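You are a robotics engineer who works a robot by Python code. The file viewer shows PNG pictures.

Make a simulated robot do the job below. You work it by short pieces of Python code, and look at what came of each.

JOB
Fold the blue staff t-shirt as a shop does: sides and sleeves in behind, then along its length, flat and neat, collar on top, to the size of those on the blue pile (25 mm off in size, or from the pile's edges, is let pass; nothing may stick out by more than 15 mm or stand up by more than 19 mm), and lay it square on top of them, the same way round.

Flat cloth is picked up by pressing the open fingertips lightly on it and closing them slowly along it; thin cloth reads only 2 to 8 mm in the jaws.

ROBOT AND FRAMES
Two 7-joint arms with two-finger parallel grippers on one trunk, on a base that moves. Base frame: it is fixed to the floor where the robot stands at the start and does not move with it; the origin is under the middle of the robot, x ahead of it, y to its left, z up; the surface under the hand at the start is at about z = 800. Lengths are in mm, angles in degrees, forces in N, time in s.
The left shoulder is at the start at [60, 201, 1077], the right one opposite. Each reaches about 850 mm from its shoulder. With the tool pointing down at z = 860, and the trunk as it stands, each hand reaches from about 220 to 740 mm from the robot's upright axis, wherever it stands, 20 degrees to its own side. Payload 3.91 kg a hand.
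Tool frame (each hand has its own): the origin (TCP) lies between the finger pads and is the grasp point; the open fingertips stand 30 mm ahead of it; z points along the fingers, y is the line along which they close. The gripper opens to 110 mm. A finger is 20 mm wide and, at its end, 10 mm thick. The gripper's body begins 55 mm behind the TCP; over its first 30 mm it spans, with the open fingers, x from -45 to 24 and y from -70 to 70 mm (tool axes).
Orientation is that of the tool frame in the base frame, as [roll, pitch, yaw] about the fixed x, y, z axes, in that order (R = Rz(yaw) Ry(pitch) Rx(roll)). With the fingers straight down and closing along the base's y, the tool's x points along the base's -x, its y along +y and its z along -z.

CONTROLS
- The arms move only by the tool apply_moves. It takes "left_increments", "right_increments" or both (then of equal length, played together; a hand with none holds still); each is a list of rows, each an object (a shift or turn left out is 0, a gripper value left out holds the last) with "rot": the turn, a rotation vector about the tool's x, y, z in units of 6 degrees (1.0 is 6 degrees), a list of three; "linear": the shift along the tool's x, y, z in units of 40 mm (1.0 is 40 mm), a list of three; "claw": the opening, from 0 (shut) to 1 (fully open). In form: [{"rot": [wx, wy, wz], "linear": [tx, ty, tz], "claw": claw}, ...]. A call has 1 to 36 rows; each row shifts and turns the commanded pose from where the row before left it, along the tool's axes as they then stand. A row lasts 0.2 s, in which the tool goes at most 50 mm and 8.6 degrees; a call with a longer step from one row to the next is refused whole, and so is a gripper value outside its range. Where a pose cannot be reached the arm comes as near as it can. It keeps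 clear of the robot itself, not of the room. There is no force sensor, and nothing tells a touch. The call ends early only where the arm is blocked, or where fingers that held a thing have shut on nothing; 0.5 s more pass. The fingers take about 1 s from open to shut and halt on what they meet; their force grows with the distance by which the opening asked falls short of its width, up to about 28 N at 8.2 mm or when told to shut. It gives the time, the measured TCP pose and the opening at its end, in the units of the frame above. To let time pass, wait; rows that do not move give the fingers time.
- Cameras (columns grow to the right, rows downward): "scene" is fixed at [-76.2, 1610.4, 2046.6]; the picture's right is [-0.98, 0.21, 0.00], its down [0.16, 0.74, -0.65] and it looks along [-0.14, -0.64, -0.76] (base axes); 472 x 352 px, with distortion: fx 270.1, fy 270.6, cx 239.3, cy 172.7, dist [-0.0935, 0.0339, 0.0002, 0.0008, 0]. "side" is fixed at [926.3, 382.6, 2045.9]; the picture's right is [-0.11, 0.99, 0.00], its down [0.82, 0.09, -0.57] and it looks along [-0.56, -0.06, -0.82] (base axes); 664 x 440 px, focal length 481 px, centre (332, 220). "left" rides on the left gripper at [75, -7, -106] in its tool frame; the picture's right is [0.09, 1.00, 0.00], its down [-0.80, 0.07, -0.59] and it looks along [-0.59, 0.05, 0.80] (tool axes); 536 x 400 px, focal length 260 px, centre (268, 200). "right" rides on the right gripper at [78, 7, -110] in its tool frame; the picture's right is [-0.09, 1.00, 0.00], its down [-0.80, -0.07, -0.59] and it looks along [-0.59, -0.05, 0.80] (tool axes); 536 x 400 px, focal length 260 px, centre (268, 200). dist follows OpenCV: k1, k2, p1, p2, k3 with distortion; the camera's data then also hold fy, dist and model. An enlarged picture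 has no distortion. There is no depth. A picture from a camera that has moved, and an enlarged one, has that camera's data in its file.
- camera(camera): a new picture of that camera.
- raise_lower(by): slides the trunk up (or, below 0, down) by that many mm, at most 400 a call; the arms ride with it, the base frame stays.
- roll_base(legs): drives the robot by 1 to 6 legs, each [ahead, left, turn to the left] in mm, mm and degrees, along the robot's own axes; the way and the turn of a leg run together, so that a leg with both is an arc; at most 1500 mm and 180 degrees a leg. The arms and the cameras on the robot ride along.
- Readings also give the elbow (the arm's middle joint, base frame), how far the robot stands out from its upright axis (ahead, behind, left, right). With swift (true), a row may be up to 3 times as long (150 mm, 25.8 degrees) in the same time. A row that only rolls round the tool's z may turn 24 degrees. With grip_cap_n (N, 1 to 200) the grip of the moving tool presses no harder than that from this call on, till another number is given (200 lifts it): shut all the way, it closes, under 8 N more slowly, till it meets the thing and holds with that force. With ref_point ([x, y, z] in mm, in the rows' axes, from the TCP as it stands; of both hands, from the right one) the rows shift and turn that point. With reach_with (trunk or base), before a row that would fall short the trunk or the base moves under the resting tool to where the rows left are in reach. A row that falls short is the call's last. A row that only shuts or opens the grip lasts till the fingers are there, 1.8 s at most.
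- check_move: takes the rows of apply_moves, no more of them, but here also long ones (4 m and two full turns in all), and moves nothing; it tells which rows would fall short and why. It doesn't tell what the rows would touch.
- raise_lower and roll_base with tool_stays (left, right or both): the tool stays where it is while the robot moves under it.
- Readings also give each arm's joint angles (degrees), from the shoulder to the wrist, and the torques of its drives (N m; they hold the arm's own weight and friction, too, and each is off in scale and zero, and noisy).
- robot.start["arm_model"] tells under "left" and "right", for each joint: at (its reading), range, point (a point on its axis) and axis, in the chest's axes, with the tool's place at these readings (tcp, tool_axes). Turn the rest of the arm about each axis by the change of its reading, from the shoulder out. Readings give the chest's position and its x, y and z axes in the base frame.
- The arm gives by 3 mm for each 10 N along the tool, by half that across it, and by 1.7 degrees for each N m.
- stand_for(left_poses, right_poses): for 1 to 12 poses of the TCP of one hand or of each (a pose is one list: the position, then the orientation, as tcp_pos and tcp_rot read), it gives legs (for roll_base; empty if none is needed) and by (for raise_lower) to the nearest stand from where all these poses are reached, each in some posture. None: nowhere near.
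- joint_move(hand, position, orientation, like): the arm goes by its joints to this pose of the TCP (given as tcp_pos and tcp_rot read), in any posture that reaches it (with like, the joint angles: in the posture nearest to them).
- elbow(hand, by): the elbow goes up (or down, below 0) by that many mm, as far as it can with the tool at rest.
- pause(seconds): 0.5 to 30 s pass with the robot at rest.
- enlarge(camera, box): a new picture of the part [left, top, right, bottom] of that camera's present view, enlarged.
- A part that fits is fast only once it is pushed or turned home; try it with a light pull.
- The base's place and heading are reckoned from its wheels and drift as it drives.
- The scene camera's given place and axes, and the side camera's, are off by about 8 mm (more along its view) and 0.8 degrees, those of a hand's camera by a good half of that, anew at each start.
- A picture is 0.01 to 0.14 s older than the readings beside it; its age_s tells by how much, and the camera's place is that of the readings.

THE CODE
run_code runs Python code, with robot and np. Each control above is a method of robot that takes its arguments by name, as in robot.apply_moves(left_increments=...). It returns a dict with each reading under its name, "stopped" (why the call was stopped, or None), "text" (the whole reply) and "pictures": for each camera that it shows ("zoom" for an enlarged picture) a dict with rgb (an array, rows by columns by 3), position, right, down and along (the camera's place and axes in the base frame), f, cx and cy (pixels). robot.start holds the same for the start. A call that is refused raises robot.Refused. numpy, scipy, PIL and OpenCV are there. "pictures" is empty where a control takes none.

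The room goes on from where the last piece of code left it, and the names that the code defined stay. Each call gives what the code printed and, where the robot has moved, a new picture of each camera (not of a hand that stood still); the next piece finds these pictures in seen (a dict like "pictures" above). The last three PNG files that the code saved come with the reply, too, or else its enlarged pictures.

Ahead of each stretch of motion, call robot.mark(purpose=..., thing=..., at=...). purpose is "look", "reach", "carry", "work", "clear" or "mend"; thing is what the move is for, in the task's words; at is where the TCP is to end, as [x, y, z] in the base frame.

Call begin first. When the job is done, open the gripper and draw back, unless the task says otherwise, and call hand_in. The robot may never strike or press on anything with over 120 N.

Request:
begin()

```text
The code runs in /workdir/runs/start0.
clock: 0.0
left_tcp_pos: [429.0, 121.3, 1122.7]
left_tcp_rot: [-180.0, 0.0, -180.0]
left_gripper_width: 109.9
left_joint angles: [-22.8, 18.8, 1.3, 91.9, -19.1, 78.3, 29.4]
left_joint torques: [-4.09, -9.41, 1.59, -5.93, 0.02, 0.0, -0.03]
left_elbow: [161.0, 271.0, 1392.0]
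right_tcp_pos: [384.5, -225.9, 1047.9]
right_tcp_rot: [179.9, 0.0, 179.9]
right_gripper_width: 109.9
right_joint angles: [-6.8, 9.5, -0.2, 111.0, -22.3, 63.6, 17.4]
right_joint torques: [-2.83, -7.09, 2.06, -5.43, 0.0, 0.03, -0.02]
right_elbow: [116.0, -309.0, 1392.0]
trunk travel left (down, up): [-521.0, 69.0]
robot x, y, heading: [2.9, -1.7, 0.2]
stands out: [480.0, 290.0, 340.0, 380.0]
chest position: [1.6, -0.3, 1076.4]
chest axes: [[1.0, 0.0, -0.0015], [0.0, 1.0, 0.0002], [0.0015, -0.0002, 1.0]]
at 0 s; pictures: scene, right, left, side
```

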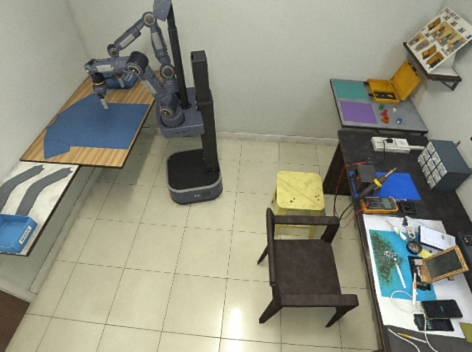

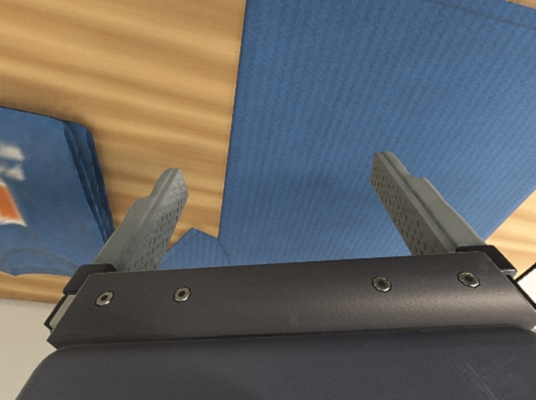

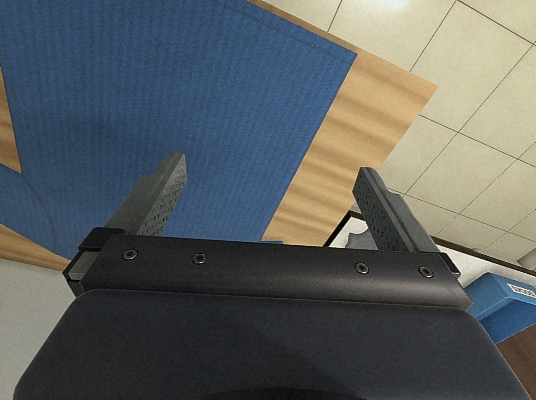

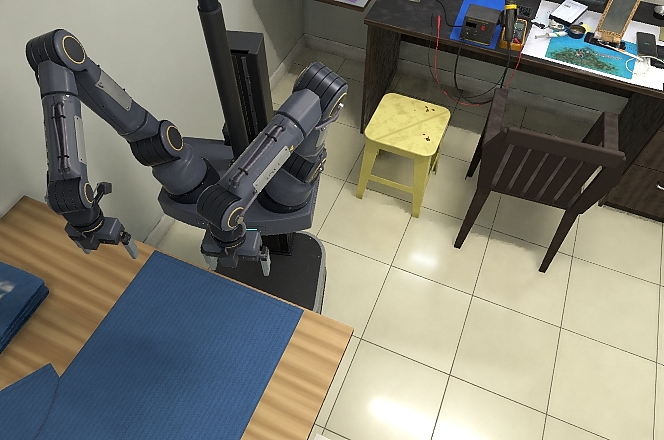

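```python
import numpy as np, cv2, json
from PIL import Image
print(robot.start.keys())
for k,v in robot.start['pictures'].items():
    print(k, {a:(b if a!='rgb' else b.shape) for a,b in v.items()})
print(robot.start['arm_model'])
print(robot.start['text'])
r=robot.enlarge(camera='scene', box=[0,40,180,180])
z=r['pictures']['zoom']; print({a:(b if a!='rgb' else b.shape) for a,b in z.items()})
Image.fromarray(z['rgb']).save('z1.png')
```

```text
dict_keys(['stopped', 'text', 'clock', 'left_tcp_pos', 'left_tcp_rot', 'left_gripper_width', 'left_joint angles', 'left_joint torques', 'left_elbow', 'right_tcp_pos', 'right_tcp_rot', 'right_gripper_width', 'right_joint angles', 'right_joint torques', 'right_elbow', 'trunk travel left (down, up)', 'robot x, y, heading', 'stands out', 'chest position', 'chest axes', 'pictures', 'arm_model'])
scene {'position': array([ -76.2, 1610.4, 2046.6]), 'right': array([-0.9767,  0.2144,  0.    ]), 'down': array([ 0.1629,  0.7422, -0.6501]), 'along': array([-0.1394, -0.635 , -0.7599]), 'f': 270.1, 'cx': 239.3, 'cy': 172.7, 'fy': 270.6, 'dist': array([-0.0935,  0.0339,  0.0002,  0.0008,  0.    ]), 'model': 'radial', 'age_s': 0.101, 'rgb': (352, 472, 3)}
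right {'position': array([ 306.6, -219.3, 1159.2]), 'right': array([0.0913, 0.9958, 0.0015]), 'down': array([ 0.8009, -0.0743,  0.5941]), 'along': array([ 0.5917, -0.053 , -0.8044]), 'f': 259.9, 'cx': 268.0, 'cy': 200.0, 'age_s': 0.12, 'rgb': (400, 536, 3)}
left {'position': array([ 354.1,  114.6, 1228.4]), 'right': array([-0.0865,  0.9963,  0.001 ]), 'down': array([0.8013, 0.069 , 0.5942]), 'along': array([ 0.592 ,  0.0522, -0.8043]), 'f': 259.9, 'cx': 268.0, 'cy': 200.0, 'age_s': 0.108, 'rgb': (400, 536, 3)}
side {'position': array([ 926.3,  382.6, 2045.9]), 'right': array([-0.112 ,  0.9937,  0.    ]), 'down': array([ 0.8196,  0.0924, -0.5655]), 'along': array([-0.5619, -0.0633, -0.8248]), 'f': 481.0, 'cx': 332.0, 'cy': 220.0, 'age_s': 0.133, 'rgb': (440, 664, 3)}
{'left': {'at': [-22.77, 18.85, 1.26, 91.93, -19.14, 78.27, 29.42], 'range': [[-129.0, 129.0], [-84.0, 118.0], [-147.0, 147.0], [2.0, 152.0], [-164.0, 164.0], [-115.0, 115.0], [-172.0, 172.0]], 'point': [[58.6, 146.4, -150.9], [58.4, 201.7, 0.3], [88.4, 222.7, 94.8], [158.6, 271.7, 315.4], [243.8, 223.7, 295.3], [424.9, 121.8, 252.8], [425.2, 121.8, 182.8]], 'axis': [[-0.0014, 0.3431, 0.9393], [0.3876, 0.8661, -0.3158], [-0.2964, -0.2073, -0.9323], [0.4067, 0.8558, -0.3196], [-0.8537, 0.4806, 0.2007], [0.4909, 0.8712, 0.0018], [-0.0032, -0.0002, 1.0]], 'slides': [False, False, False, False, False, False, False], 'tcp': [425.6, 121.8, 47.8], 'tool_axes': [[-1.0, -0.0004, -0.0032], [-0.0004, 1.0, 0.0002], [0.0032, 0.0002, -1.0]]}, 'right': {'at': [-6.8, 9.54, -0.15, 111.0, -22.26, 63.58, 17.44], 'range': [[-129.0, 129.0], [-84.0, 118.0], [-147.0, 147.0], [2.0, 152.0], [-164.0, 164.0], [-115.0, 115.0], [-172.0, 172.0]], 'point': [[58.6, -146.0, -150.8], [58.4, -201.1, 0.4], [74.9, -233.5, 95.0], [113.6, -309.1,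 315.9], [199.0, -282.4, 271.7], [380.7, -225.6, 178.0], [380.9, -225.5, 108.0]], 'axis': [[0.0014, 0.3427, -0.9395], [-0.119, 0.9328, 0.3401], [0.1632, -0.3195, 0.9334], [-0.1164, 0.9333, 0.3398], [0.8561, 0.2677, -0.442], [-0.2985, 0.9544, -0.0001], [0.0031, 0.0009, -1.0]], 'slides': [False, False, False, False, False, False, False], 'tcp': [381.3, -225.4, -27.0], 'tool_axes': [[-1.0, 0.0014, -0.0031], [0.0014, 1.0, 0.0009], [0.0031, 0.0009, -1.0]]}}
clock: 0.0
left_tcp_pos: [429.0, 121.3, 1122.7]
left_tcp_rot: [-180.0, 0.0, -180.0]
left_gripper_width: 109.9
left_joint angles: [-22.8, 18.8, 1.3, 91.9, -19.1, 78.3, 29.4]
left_joint torques: [-4.09, -9.41, 1.59, -5.93, 0.02, 0.0, -0.03]
left_elbow: [161.0, 271.0, 1392.0]
right_tcp_pos: [384.5, -225.9, 1047.9]
right_tcp_rot: [179.9, 0.0, 179.9]
right_gripper_width: 109.9
right_joint angles: [-6.8, 9.5, -0.2, 111.0, -22.3, 63.6, 17.4]
right_joint torques: [-2.83, -7.09, 2.06, -5.43, 0.0, 0.03, -0.02]
right_elbow: [116.0, -309.0, 1392.0]
trunk travel left (down, up): [-521.0, 69.0]
robot x, y, heading: [2.9, -1.7, 0.2]
stands out: [480.0, 290.0, 340.0, 380.0]
chest position: [1.6, -0.3, 1076.4]
chest axes: [[1.0, 0.0, -0.0015], [0.0, 1.0, 0.0002], [0.0015, -0.0002, 1.0]]
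{'position': array([ -76.2, 1610.4, 2046.6]), 'right': array([-0.9767,  0.2144,  0.    ]), 'down': array([ 0.1629,  0.7422, -0.6501]), 'along': array([-0.1394, -0.635 , -0.7599]), 'f': 634.2, 'cx': 606.6, 'cy': 332.7, 'age_s': 0.101, 'rgb': (351, 472, 3)}
at 0 s; pictures: z1.png
```

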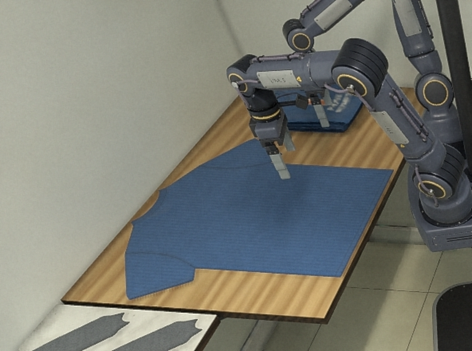

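```python
def proj(c,P):
    P=np.asarray(P,float); d=P-c['position']
    x=d@c['right']; y=d@c['down']; z=d@c['along']
    x=x/z; y=y/z
    if 'dist' in c:
        k1,k2,p1,p2,k3=c['dist']; r2=x*x+y*y; g=1+k1*r2+k2*r2*r2+k3*r2**3
        x,y=x*g+2*p1*x*y+p2*(r2+2*x*x), y*g+p1*(r2+2*y*y)+2*p2*x*y
    u=c['cx']+c['f']*x; v=c['cy']+c.get('fy',c['f'])*y
    return np.stack([np.where(z>0,u,-1e4),np.where(z>0,v,-1e4)],-1)
def ray(c,uv):
    x=(uv[0]-c['cx'])/c['f']; y=(uv[1]-c['cy'])/c.get('fy',c['f'])
    if 'dist' in c:
        K=np.eye(3); p=cv2.undistortPoints(np.array([[[x,y]]],float),K,np.array(c['dist'],float))[0,0]; x,y=p
    return c['along']+x*c['right']+y*c['down']
def unproj(c,uv,z=800):
    d=ray(c,uv); return c['position']+d*(z-c['position'][2])/d[2]
def ortho(c,z=800,xr=(150,1100),yr=(-800,650),s=1.5,grid=100):
    xs=np.arange(xr[1],xr[0],-s); ys=np.arange(yr[1],yr[0],-s)
    X,Y=np.meshgrid(xs,ys,indexing='ij')
    uv=proj(c,np.stack([X,Y,np.full_like(X,z)],-1)).astype(np.float32)
    im=cv2.remap(c['rgb'],uv[...,0],uv[...,1],cv2.INTER_CUBIC)
    im=np.ascontiguousarray(im)
    if grid:
        ov=im.copy()
        for x in range(int(np.ceil(xr[0]/grid))*grid,xr[1],grid):
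            r_=int(round((xr[1]-x)/s)); cv2.line(ov,(0,r_),(im.shape[1],r_),(255,255,255),1); cv2.putText(im,str(x),(2,r_-2),0,0.4,(255,255,0),1);cv2.putText(ov,str(x),(2,r_-2),0,0.4,(255,255,0),1)
        for y in range(int(np.ceil(yr[0]/grid))*grid,yr[1],grid):
            c_=int(round((yr[1]-y)/s)); cv2.line(ov,(c_,0),(c_,im.shape[0]),(255,255,255),1); cv2.putText(im,str(y),(c_+2,12),0,0.4,(255,255,0),1);cv2.putText(ov,str(y),(c_+2,12),0,0.4,(255,255,0),1)
        im=cv2.addWeighted(im,0.75,ov,0.25,0)
    return im
def save(im,n): Image.fromarray(im).save(n)
def zoom(cam,box): return robot.enlarge(camera=cam,box=box)['pictures']['zoom']
P0=robot.start['pictures']
save(ortho(z),'o1.png'); save(ortho(P0['side']),'o2.png'); save(ortho(P0['right']),'o3.png')
```

```text
at 0 s; pictures: o1.png, o2.png, o3.png
```

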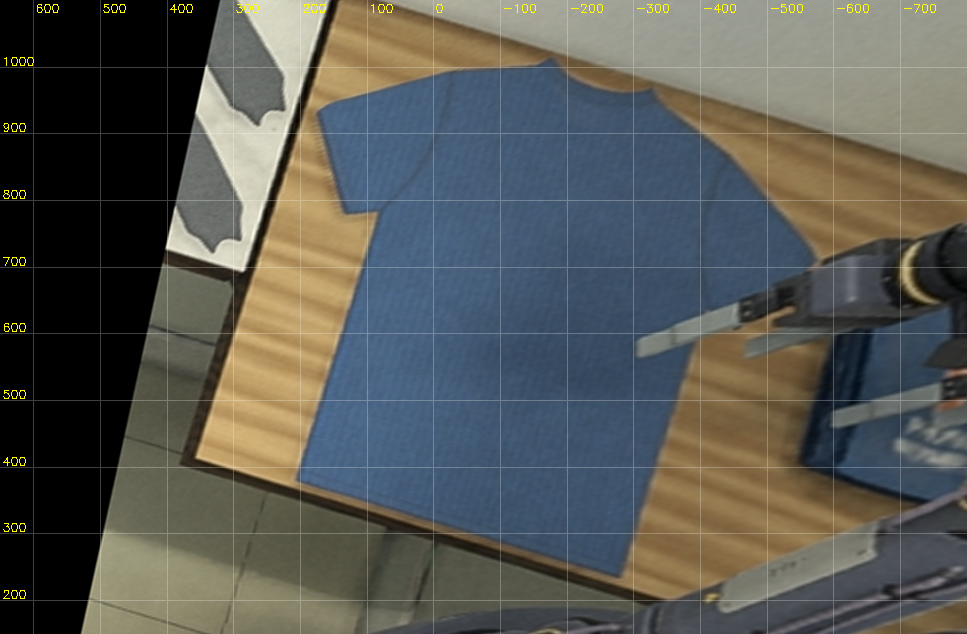

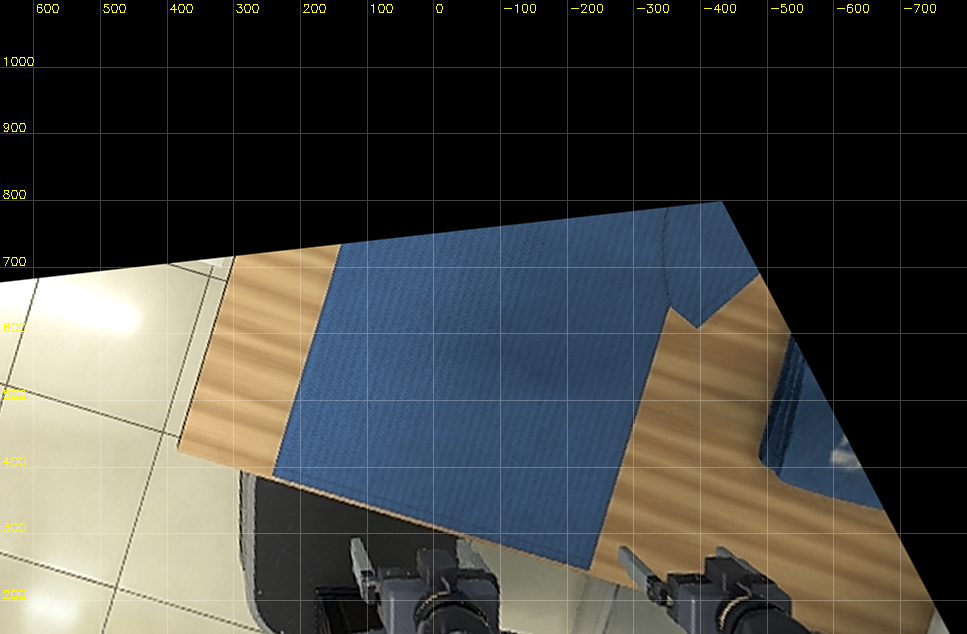

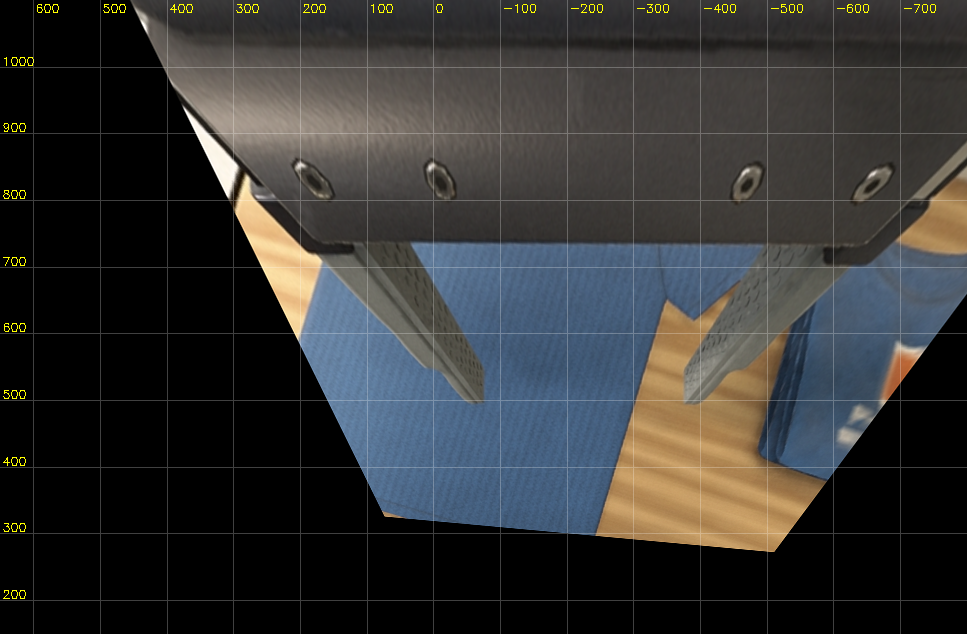

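```python
z2=zoom('scene',[80,45,160,105]); save(cv2.resize(z2['rgb'],None,fx=2,fy=2,interpolation=cv2.INTER_CUBIC),'z2.png')
z3=zoom('right',[0,90,240,310]); save(cv2.resize(z3['rgb'][::-1,::-1],None,fx=1.5,fy=1.5,interpolation=cv2.INTER_CUBIC),'z3.png')
z4=zoom('scene',[15,90,125,175]); save(cv2.resize(z4['rgb'],None,fx=2,fy=2,interpolation=cv2.INTER_CUBIC),'z4.png')
```

```text
at 0 s; pictures: z2.png, z3.png, z4.png
```

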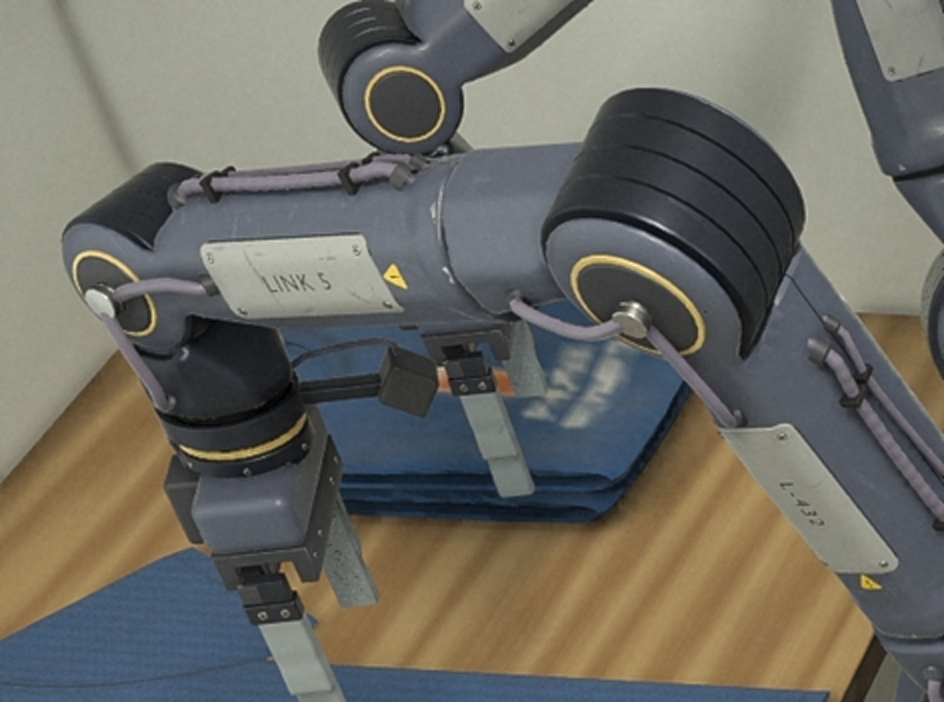

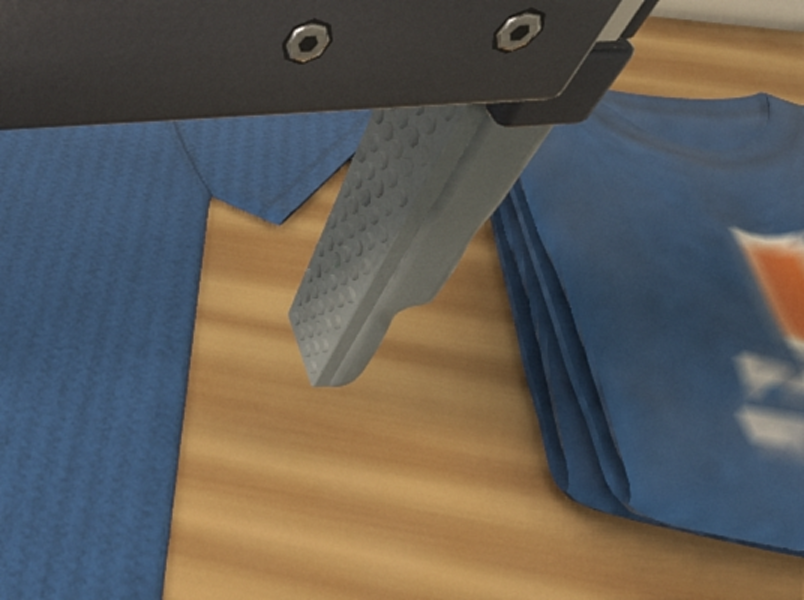

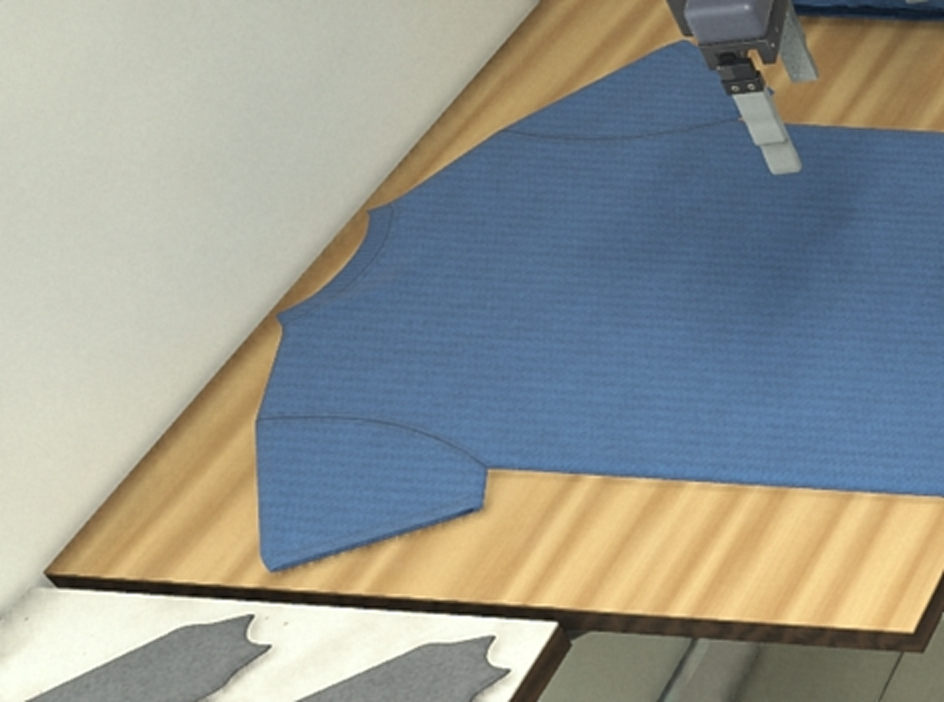

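```python
za=zoom('left',[300,0,460,120]); save(za['rgb'],'za.png')
zb=zoom('left',[0,130,190,290]); save(zb['rgb'],'zb.png')
zc=zoom('side',[0,180,200,440]); save(zc['rgb'],'zc.png')
for q in (za,zb,zc): print(q['rgb'].shape,q['f'],q['cx'],q['cy'])
```

```text
(400, 536, 3) 866.3 -105.3 666.7
(400, 536, 3) 649.7 670.0 175.0
(440, 664, 3) 814.0 561.8 67.7
at 0 s; pictures: za.png, zb.png, zc.png
```

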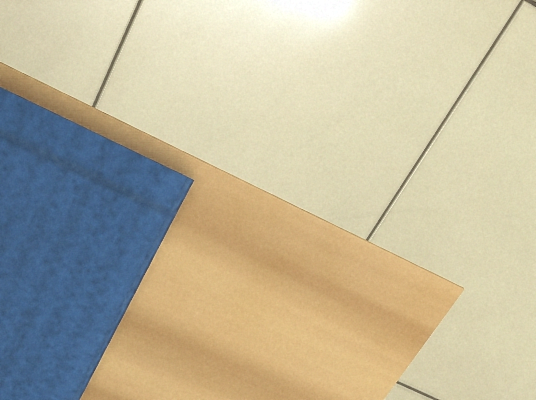

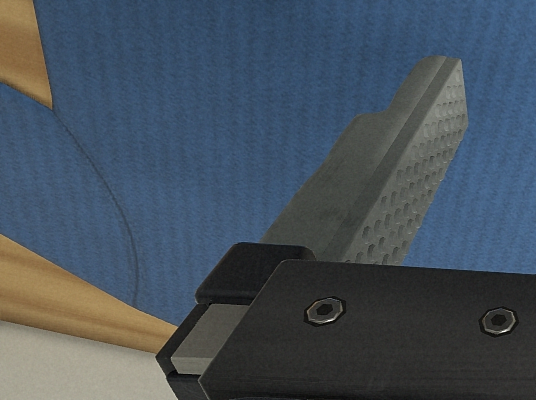

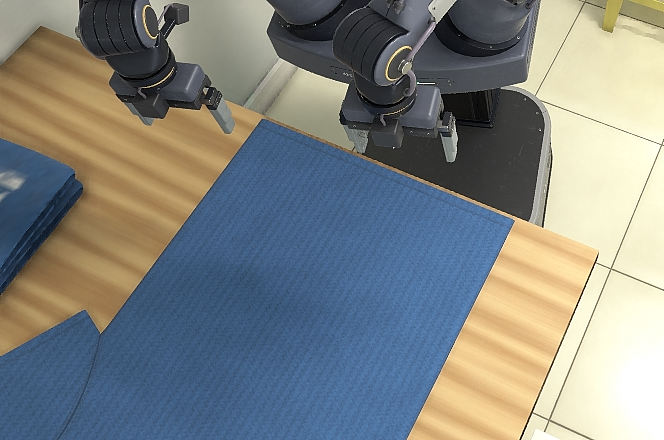

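```python
def patch(cam,uv,half=14):
    H,W=P0[cam]['rgb'].shape[:2]
    w=W/6/2; h=H/6/2
    cx=min(max(uv[0],w),W-w); cy=min(max(uv[1],h),H-h)
    q=zoom(cam,[cx-w,cy-h,cx+w,cy+h]); return q
obs0={'hemL':{'left':(357,54),'side':(303,310),'scene':(126,166)},
'tabNL':{'left':(438,86),'side':(353,328),'scene':(123,184)},
'pitR':{'right':(219,238),'left':(21,173),'side':(59,377)},
'slvR':{'right':(192,228),'side':(50,363)},
'hemR':{'side':(155,250),'scene':(150,105)},
'tabNR':{'side':(24,195)}}
obs0['hemL']['scene']=tuple(proj(P0['scene'],[378,205,800])); obs0['tabNL']['scene']=tuple(proj(P0['scene'],[412,357,800])); obs0['hemR']['scene']=tuple(proj(P0['scene'],[235,-282,800]))
tiles=[];info=[]
for n,o in obs0.items():
    for cam,uv in o.items():
        q=patch(cam,uv)
        p=proj(q,P0[cam]['position']+ray(P0[cam],uv)*1000)
        x0=int(round(p[0]))-50;y0=int(round(p[1]))-50
        im=cv2.copyMakeBorder(q['rgb'],100,100,100,100,cv2.BORDER_CONSTANT)[y0+100:y0+200,x0+100:x0+200]
        im=cv2.resize(im,None,fx=2,fy=2,interpolation=cv2.INTER_CUBIC)
        cv2.putText(im,n+' '+cam,(2,12),0,0.45,(255,0,0),1)
        cv2.drawMarker(im,(100,100),(255,0,0),cv2.MARKER_CROSS,8,1)
        tiles.append(im); info.append((n,cam,q,x0,y0))
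while len(tiles)%5: tiles.append(np.zeros_like(tiles[0]))
save(np.vstack([np.hstack(tiles[i:i+5]) for i in range(0,len(tiles),5)]),'m.png')
```

```text
at 0 s; pictures: m.png
```

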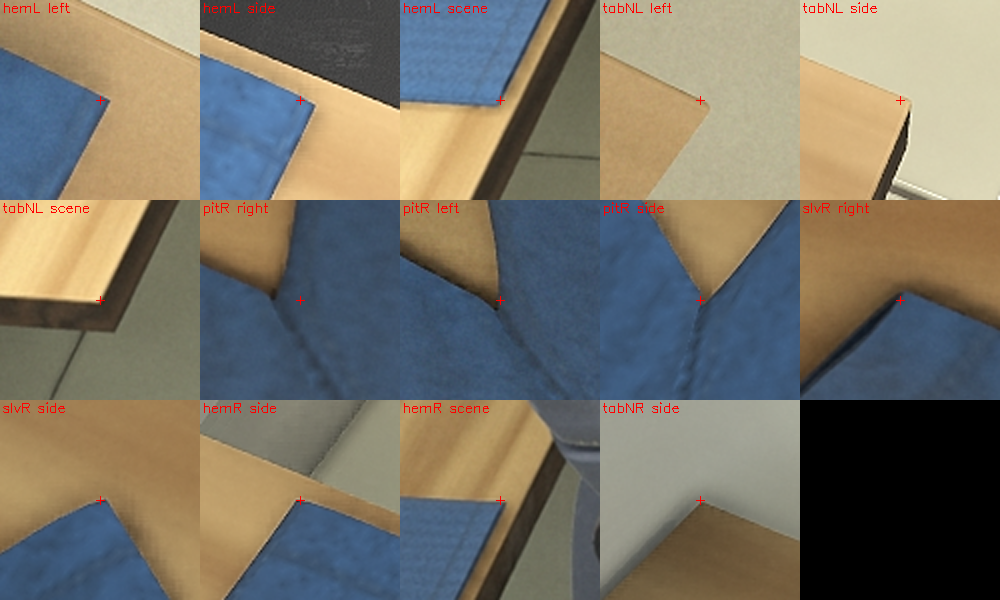

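```python
from scipy.optimize import least_squares
from scipy.spatial.transform import Rotation as Rot
pk=[(110,101),(115,105),(99,105),(111,106),(111,103),(101,102),(74,96),(97,106),(105,100),(104,91),(105,99),(99,99),(105,102),(100,101)]
OBS=[]
for (n,cam,q,x0,y0),p in zip(info,pk):
    uv=(x0+p[0]/2,y0+p[1]/2); OBS.append((n,cam,q,uv)); print(n,cam,unproj(q,uv,803).round(0))
def corr(c,d):
    R=Rot.from_rotvec(np.radians(d[3:6])).as_matrix(); c=dict(c)
    c['position']=c['position']+d[:3]
    for k in('right','down','along'): c[k]=R@c[k]
    return c
cams=['scene','side','left','right']; sig={'scene':(6,.6),'side':(6,.6),'left':(3,.3),'right':(3,.3)}
names=sorted(set(o[0] for o in OBS))
def res(x):
    r=[];zt=x[0]
    for i,c in enumerate(cams):
        d=x[1+6*i:7+6*i]; r+=list(d[:3]/sig[c][0])+list(d[3:]/sig[c][1])
    for n,cam,q,uv in OBS:
        j=names.index(n); P=[*x[25+2*j:27+2*j], zt+(0 if n.startswith('tab') else 3)]
        i=cams.index(cam); r+=list((proj(corr(q,x[1+6*i:7+6*i]),P)-uv)/1.5)
    r.append((zt-800)/10)
    return r
x0_=np.r_[800,np.zeros(24),np.concatenate([unproj([o for o in OBS if o[0]==n][0][2],[o for o in OBS if o[0]==n][0][3])[:2] for n in names])]
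s=least_squares(res,x0_); print(s.x[0],s.cost, np.sqrt(np.linalg.inv(s.jac.T@s.jac)[0,0]))
CD={c:s.x[1+6*i:7+6*i] for i,c in enumerate(cams)}
for c in cams: print(c,CD[c].round(2))
for j,n in enumerate(names): print(n,s.x[25+2*j:27+2*j].round(1))
```

```text
hemL left [396. 248. 803.]
hemL side [391. 245. 803.]
hemL scene [377. 212. 803.]
tabNL left [428. 386. 803.]
tabNL side [427. 386. 803.]
tabNL scene [410. 362. 803.]
pitR right [ 649. -348.  803.]
pitR left [ 645. -329.  803.]
pitR side [ 642. -352.  803.]
slvR right [ 618. -388.  803.]
slvR side [ 610. -390.  803.]
hemR side [ 247. -229.  803.]
hemR scene [ 231. -273.  803.]
tabNR side [  94. -718.  803.]
791.8865196976576 5.161372594094976 3.594908864583917
scene [ 1.65  1.41 -1.76  0.73 -0.21  0.77]
side [ 1.47  1.22 -1.28  0.25 -0.29  0.38]
left [-0.37 -2.1   2.8  -0.27 -0.1  -0.13]
right [-0.41  1.44 -1.32  0.18  0.06  0.  ]
hemL [397.7 247.4]
hemR [ 258.6 -227.7]
pitR [ 653.8 -348. ]
slvR [ 622.1 -387.6]
tabNL [431.4 389.4]
tabNR [ 108.4 -717.7]
at 0 s; pictures: none, as the robot has not moved
```

```python
TH=np.radians(-16.3); O=np.array([328.2,9.9,0]); U=np.array([np.cos(TH),np.sin(TH),0]); V=np.array([-np.sin(TH),np.cos(TH),0]); Z=np.array([0,0,1.])
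ZT=793
def W(u,v,z): return O+u*U+v*V+z*Z
def T(P): d=np.asarray(P)-O; return np.array([d@U,d@V,d[2]])
def tortho(c,z=796,ur=(-100,800),vr=(-850,480),s=1.4,grid=100):
    us=np.arange(ur[1],ur[0],-s); vs=np.arange(vr[1],vr[0],-s)
    A,B=np.meshgrid(us,vs,indexing='ij')
    P=O+A[...,None]*U+B[...,None]*V+z*Z
    uv=proj(c,P).astype(np.float32)
    im=np.ascontiguousarray(cv2.remap(c['rgb'],uv[...,0]-0.5,uv[...,1]-0.5,cv2.INTER_CUBIC))
    if grid:
        ov=im.copy()
        for x in range(int(np.ceil(ur[0]/grid))*grid,int(ur[1]),grid):
            r_=int(round((ur[1]-x)/s)); cv2.line(ov,(0,r_),(im.shape[1],r_),(255,255,255),1)
            for i_ in(im,ov): cv2.putText(i_,str(x),(2,r_-2),0,0.4,(255,255,0),1)
        for y in range(int(np.ceil(vr[0]/grid))*grid,int(vr[1]),grid):
            c_=int(round((vr[1]-y)/s)); cv2.line(ov,(c_,0),(c_,im.shape[0]),(255,255,255),1)
            for i_ in(im,ov): cv2.putText(i_,str(y),(c_+2,12),0,0.4,(255,255,0),1)
        im=cv2.addWeighted(im,0.75,ov,0.25,0)
    return im
def mosaic(cam,boxes,**kw):
    out=None
    g=kw.pop('grid',100)
    for b in boxes:
        q=corr(zoom(cam,b),CD[cam]); im=tortho(q,grid=0,**kw)
        m=cv2.erode((im.sum(2)>0).astype(np.uint8),np.ones((5,5)))>0
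        if out is None: out=im
        else: out[m]=im[m]
    return addgrid(out,kw.get('ur',(-100,800)),kw.get('vr',(-850,480)),kw.get('s',1.4),g)
def addgrid(im,ur,vr,s,grid):
    if not grid: return im
    im=im.copy(); ov=im.copy()
    for x in range(int(np.ceil(ur[0]/grid))*grid,int(ur[1]),grid):
        r_=int(round((ur[1]-x)/s)); cv2.line(ov,(0,r_),(im.shape[1],r_),(255,255,255),1)
        for i_ in(im,ov): cv2.putText(i_,str(x),(2,r_-2),0,0.4,(255,255,0),1)
    for y in range(int(np.ceil(vr[0]/grid))*grid,int(vr[1]),grid):
        c_=int(round((vr[1]-y)/s)); cv2.line(ov,(c_,0),(c_,im.shape[0]),(255,255,255),1)
        for i_ in(im,ov): cv2.putText(i_,str(y),(c_+2,12),0,0.4,(255,255,0),1)
    return cv2.addWeighted(im,0.75,ov,0.25,0)
SB=[[0,40,180,180],[15,115,95,175],[75,115,155,175],[45,70,125,130],[90,60,170,120]]
save(mosaic('scene',SB),'t1.png')
save(tortho(corr(P0['side'],CD['side'])),'t2.png')
save(tortho(corr(P0['right'],CD['right']),z=835),'t3.png')
```

```text
at 0 s; pictures: t1.png, t2.png, t3.png
```

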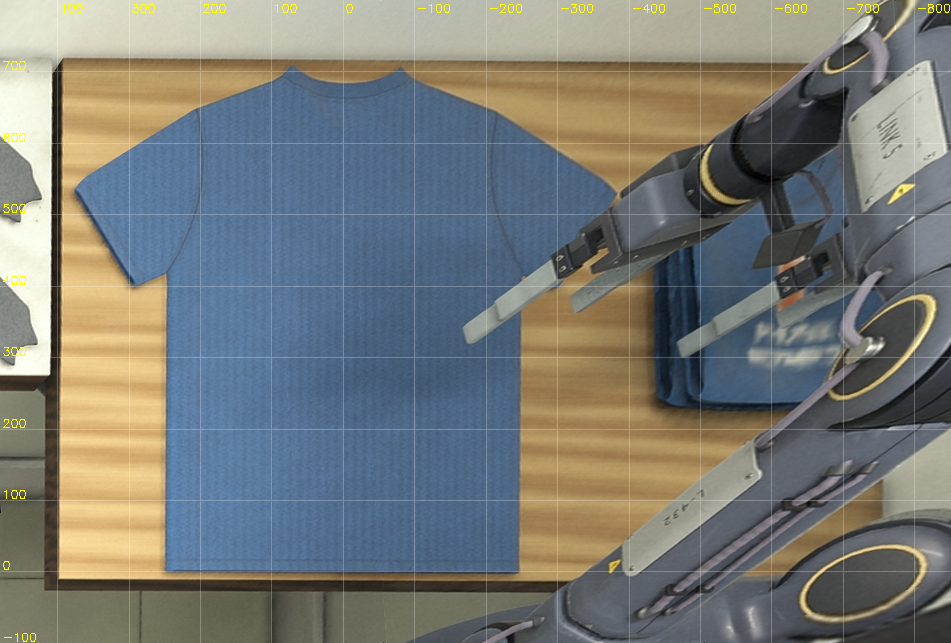

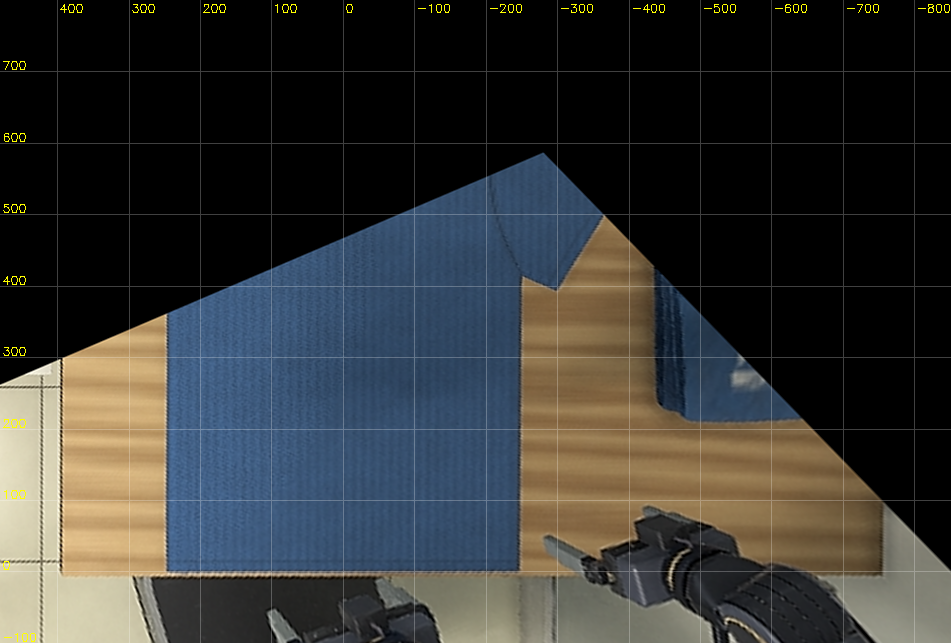

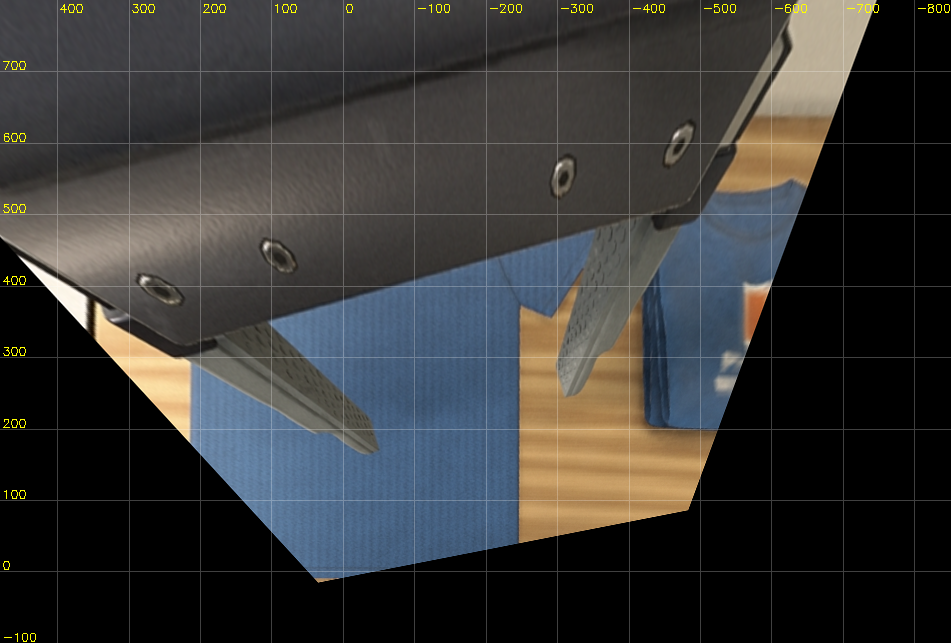

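```python
import time
q=zoom('scene',[0,110,240,290]); save(cv2.resize(q['rgb'],None,fx=2,fy=2,interpolation=cv2.INTER_CUBIC),'z1.png')
q=zoom('scene',[125,60,245,210]); save(cv2.resize(q['rgb'],None,fx=2,fy=2,interpolation=cv2.INTER_CUBIC),'z2.png')
q=zoom('side',[120,100,400,340]); save(cv2.resize(q['rgb'],None,fx=1.4,fy=1.4,interpolation=cv2.INTER_CUBIC),'z3.png')
print(T([2.9,-1.7,0]))
```

```text
[-308.96892766 -102.4346218     0.        ]
at 0 s; pictures: z1.png, z2.png, z3.png
```

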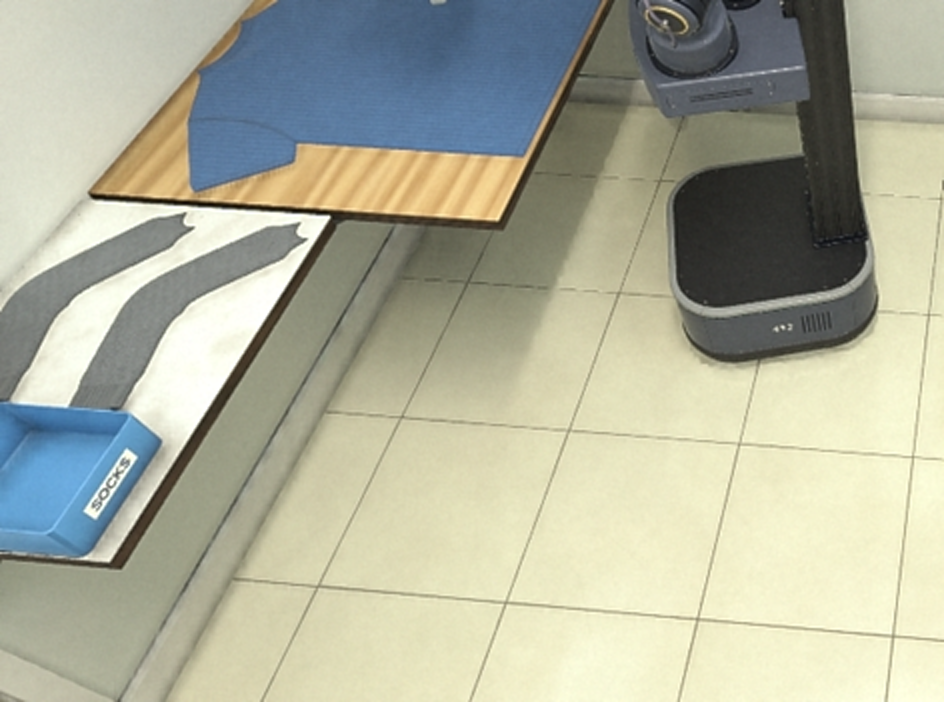

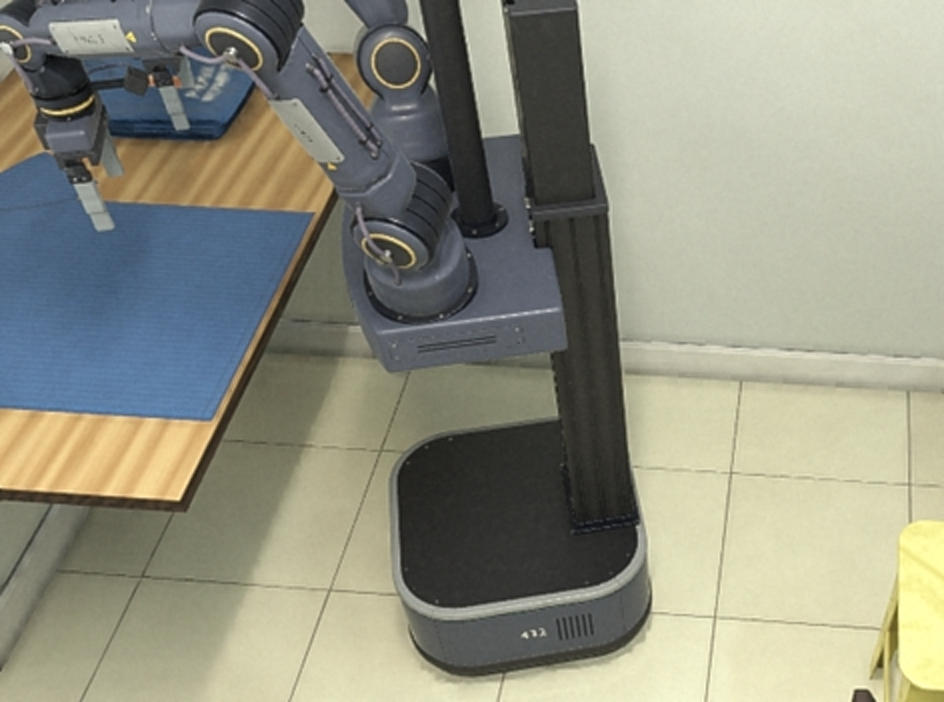

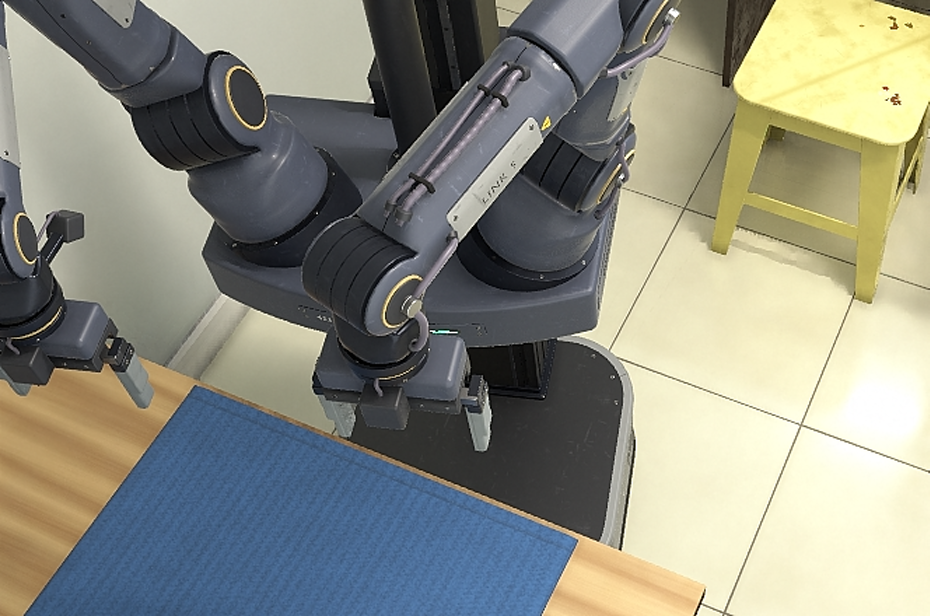

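```python
def tri(obs):
    A=np.zeros((3,3));b=np.zeros(3)
    for c,uv in obs:
        d=ray(c,uv); d/=np.linalg.norm(d); M=np.eye(3)-np.outer(d,d); A+=M; b+=M@c['position']
    P=np.linalg.solve(A,b)
    return P,[np.round(proj(c,P)-uv,1) for c,uv in obs]
qs=corr(zoom('scene',[125,60,245,210]),CD['scene']); qd=corr(zoom('side',[120,100,400,340]),CD['side'])
print(tri([(qs,(387/2,371/2)),(qd,(597/1.4,327/1.4))]))
print(tri([(qs,(374/2,333/2)),(qd,(599/1.4,292/1.4))]))
for p in [(567,347),(560,305)]: 
    for zz in (830,900): print(p,zz,unproj(qs,(p[0]/2,p[1]/2),zz).round())
print(unproj(qd,(430/1.4,337/1.4),835), unproj(qd,(218/1.4,292/1.4),835))
a=corr(zoom('side',[0,250,90,370]),CD['side']); b=corr(zoom('right',[0,95,130,205]),CD['right']); c=corr(zoom('scene',[100,65,160,100]),CD['scene'])
save(a['rgb'],'z1.png');save(b['rgb'],'z2.png');save(cv2.resize(c['rgb'],None,fx=2,fy=2,interpolation=cv2.INTER_CUBIC),'z3.png')
```

```text
(array([143.78885661, 232.24173772, 829.81593298]), [array([-0. ,  0.1]), array([-0.1, -0.2])])
(array([145.80594007, 237.1339743 , 905.87576312]), [array([-0.1,  0.2]), array([-0.1, -0.3])])
(567, 347) 830 [-116.  233.  830.]
(567, 347) 900 [-114.  313.  900.]
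(560, 305) 830 [-117.  137.  830.]
(560, 305) 900 [-115.  222.  900.]
[184.82083572  42.18866533 835.        ] [ 152.79633896 -222.35371817  835.        ]
at 0 s; pictures: z1.png, z2.png, z3.png
```

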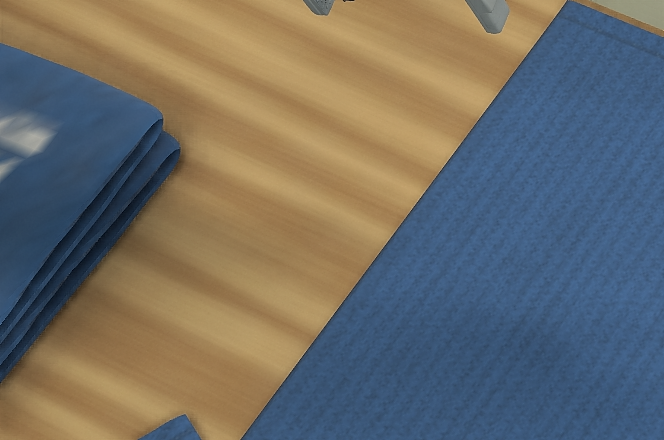

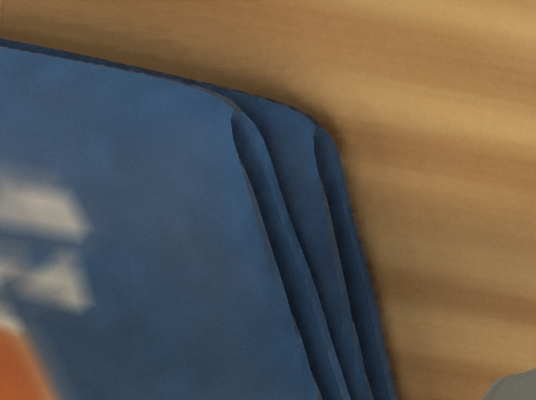

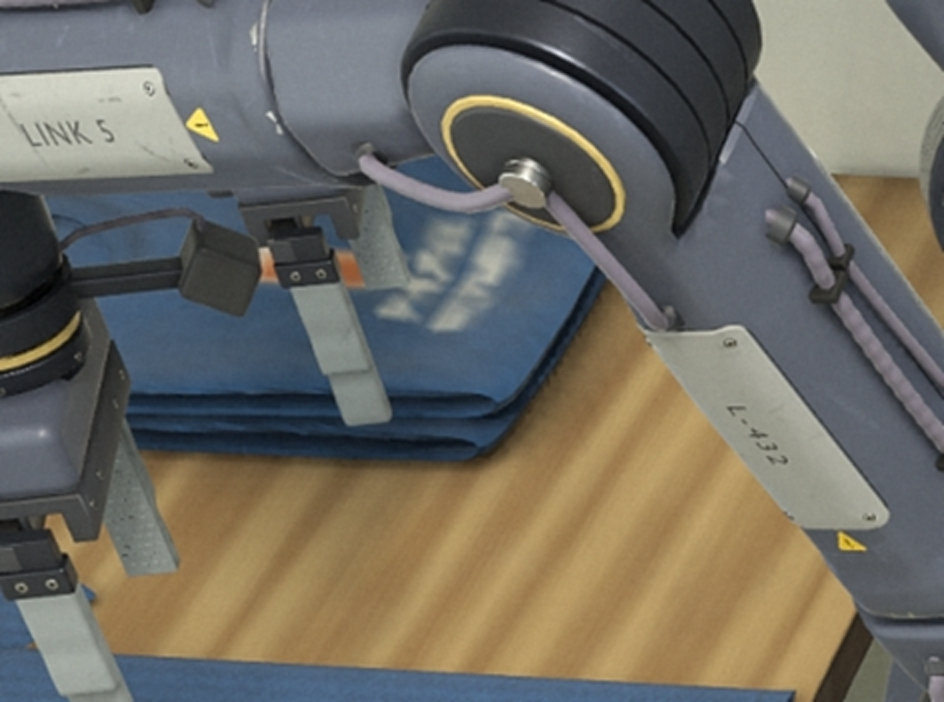

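```python
P,e=tri([(a,(162,121)),(b,(232,118)),(c,(497/2,402/2))]); print(T(P),e)
P,e=tri([(a,(180,151)),(b,(315,137)),(c,(478/2,446/2))]); print(T(P),e)
P,e=tri([(a,(52,131)),(b,(91,234)),(c,(378/2,318/2))]); print('text',T(P),e)
AM=robot.start['arm_model']
def rotm(ax,a):
    ax=np.asarray(ax,float);ax=ax/np.linalg.norm(ax);K=np.array([[0,-ax[2],ax[1]],[ax[2],0,-ax[0]],[-ax[1],ax[0],0]])
    return np.eye(3)+np.sin(a)*K+(1-np.cos(a))*K@K
def fk(h,q):
    m=AM[h];R=np.eye(3);t=np.zeros(3);pts=[];axs=[]
    for i in range(7):
        p=np.array(m['point'][i]);ax=np.array(m['axis'][i])
        pts.append(R@p+t);axs.append(R@ax)
        Ri=rotm(ax,np.radians(q[i]-m['at'][i]))
        t=R@(p-Ri@p)+t;R=R@Ri
    return R@np.array(m['tcp'])+t,R@np.array(m['tool_axes']).T,np.array(pts),np.array(axs)
def ik(h,p,R,q0,it=60):
    q=np.array(q0,float);rg=np.array(AM[h]['range'])
    for _ in range(it):
        pp,RR,pts,axs=fk(h,q)
        e=np.r_[p-pp,200*Rot.from_matrix(R@RR.T).as_rotvec()]
        if np.linalg.norm(e)<0.3:break
        J=np.vstack([np.cross(axs,pp-pts).T,200*axs.T])
        dq=np.degrees(J.T@np.linalg.solve(J@J.T+100*np.eye(6),e))
        dq*=min(1,15/np.abs(dq).max())
        q=np.clip(q+dq,rg[:,0]+2,rg[:,1]-2)
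    return q,np.linalg.norm(e)
print(fk('left',AM['left']['at'])[:2])
```

```text
[ 222.43619542 -461.19158533  819.36402757] [array([-5.1, -2.8]), array([17.4,  7.8]), array([3.4, 0.5])]
[ 233.73963537 -444.9512056   801.1784745 ] [array([-5.2, -2.6]), array([14.1,  6.2]), array([3.1, 0.8])]
text [ 272.35943461 -494.18453525  854.43878901] [array([-0.8,  5.6]), array([37.8, 40.3]), array([19.1, -4.5])]
(array([425.6, 121.8,  47.8]), array([[-1.0e+00, -4.0e-04,  3.2e-03],
       [-4.0e-04,  1.0e+00,  2.0e-04],
       [-3.2e-03,  2.0e-04, -1.0e+00]]))
at 0 s; pictures: none, as the robot has not moved
```

```python
from scipy.spatial.transform import Slerp
ST=dict(robot.start)
def Rof(rpy): return Rot.from_euler('xyz',rpy,degrees=True).as_matrix()
def rpy(R): return Rot.from_matrix(R).as_euler('xyz',degrees=True)
def cur(h,st=None):
    st=st or ST; return np.array(st[h+'_tcp_pos'],float),Rof(st[h+'_tcp_rot'])
RD=np.column_stack([-U,V,-Z])   # fingers down, closing along v, camera toward the robot
def ori(pitch=0,lean=0,yaw=0):
    # pitch>0: fingers point to +u ; lean>0: fingers point to +v ; yaw about vertical
    return rotm(Z,np.radians(yaw))@rotm(U,np.radians(lean))@rotm(V,np.radians(-pitch))@RD
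def tip(u,v,z,R): return (W(u,v,z)-30*R[:,2],R)
def rows(p0,poses,claws=None):
    p,R=p0; out=[]
    for i,(pp,RR) in enumerate(poses):
        r={'linear':[float(x) for x in R.T@(pp-p)/40],'rot':[float(x) for x in np.degrees(Rot.from_matrix(R.T@RR).as_rotvec())/6]}
        if claws is not None and claws[i] is not None: r['claw']=float(claws[i])
        out.append(r); p,R=pp,RR
    return out
def rel(pose,stand):
    # pose as it would be for the robot where it stands now, if it stood at stand=(u,v,heading,dz)
    x,y,h=ST['robot x, y, heading']; c0=np.array([x,y,0.])
    Rr=rotm(Z,np.radians(h)-(TH+np.radians(stand[2])))
    return c0+Rr@(pose[0]-W(stand[0],stand[1],stand[3])),Rr@pose[1]
print(ori(20,0)[:,2]@U, ori(0,20)[:,2]@V)
def sidefold(sg,pf,pn,n=8,endlean=35):
    F=[];N=[]
    for k in range(n+1):
        a=np.pi*k/n
        F.append(tip(525,sg*(132+230*np.cos(a)),797+150*np.sin(a),ori(pf,-sg*endlean*k/n)))
        N.append(tip(22,sg*(132+105*np.cos(a)),797+70*np.sin(a),ori(pn,-sg*endlean*k/n)))
    return F,N
def up(p,d): return (p[0]+d*Z,p[1])
def chk(L,R_,stand):
    t=time.time()
    r=robot.check_move(left_increments=rows(cur('left'),[rel(p,stand) for p in L]),right_increments=rows(cur('right'),[rel(p,stand) for p in R_]))
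    return r
F,N=sidefold(1,30,0); 
r=chk([up(F[0],120)]+F,[up(N[0],120)]+N,(-230,0,0,0)); print(r.keys()); print(r['text'])
```

```text
0.34202014332566877 0.34202014332566877
dict_keys(['stopped', 'text', 'left hand would fall short', 'right hand would fall short', 'pictures'])
left hand would fall short: row 2 (row 2: the arm would meet the other arm; short by 111.0 mm and 0.0 degrees; another posture of the arm reaches the last pose; with reach_with the robot looks for a place from which the rows are in reach)
right hand would fall short: row 1, 2 (row 1: the arm would meet the other arm; short by 49.0 mm and 0.0 degrees; the last pose is in reach with the trunk moved by -50.0 mm; with reach_with the robot looks for a place from which the rows are in reach)
at 0 s; pictures: scene, side
```

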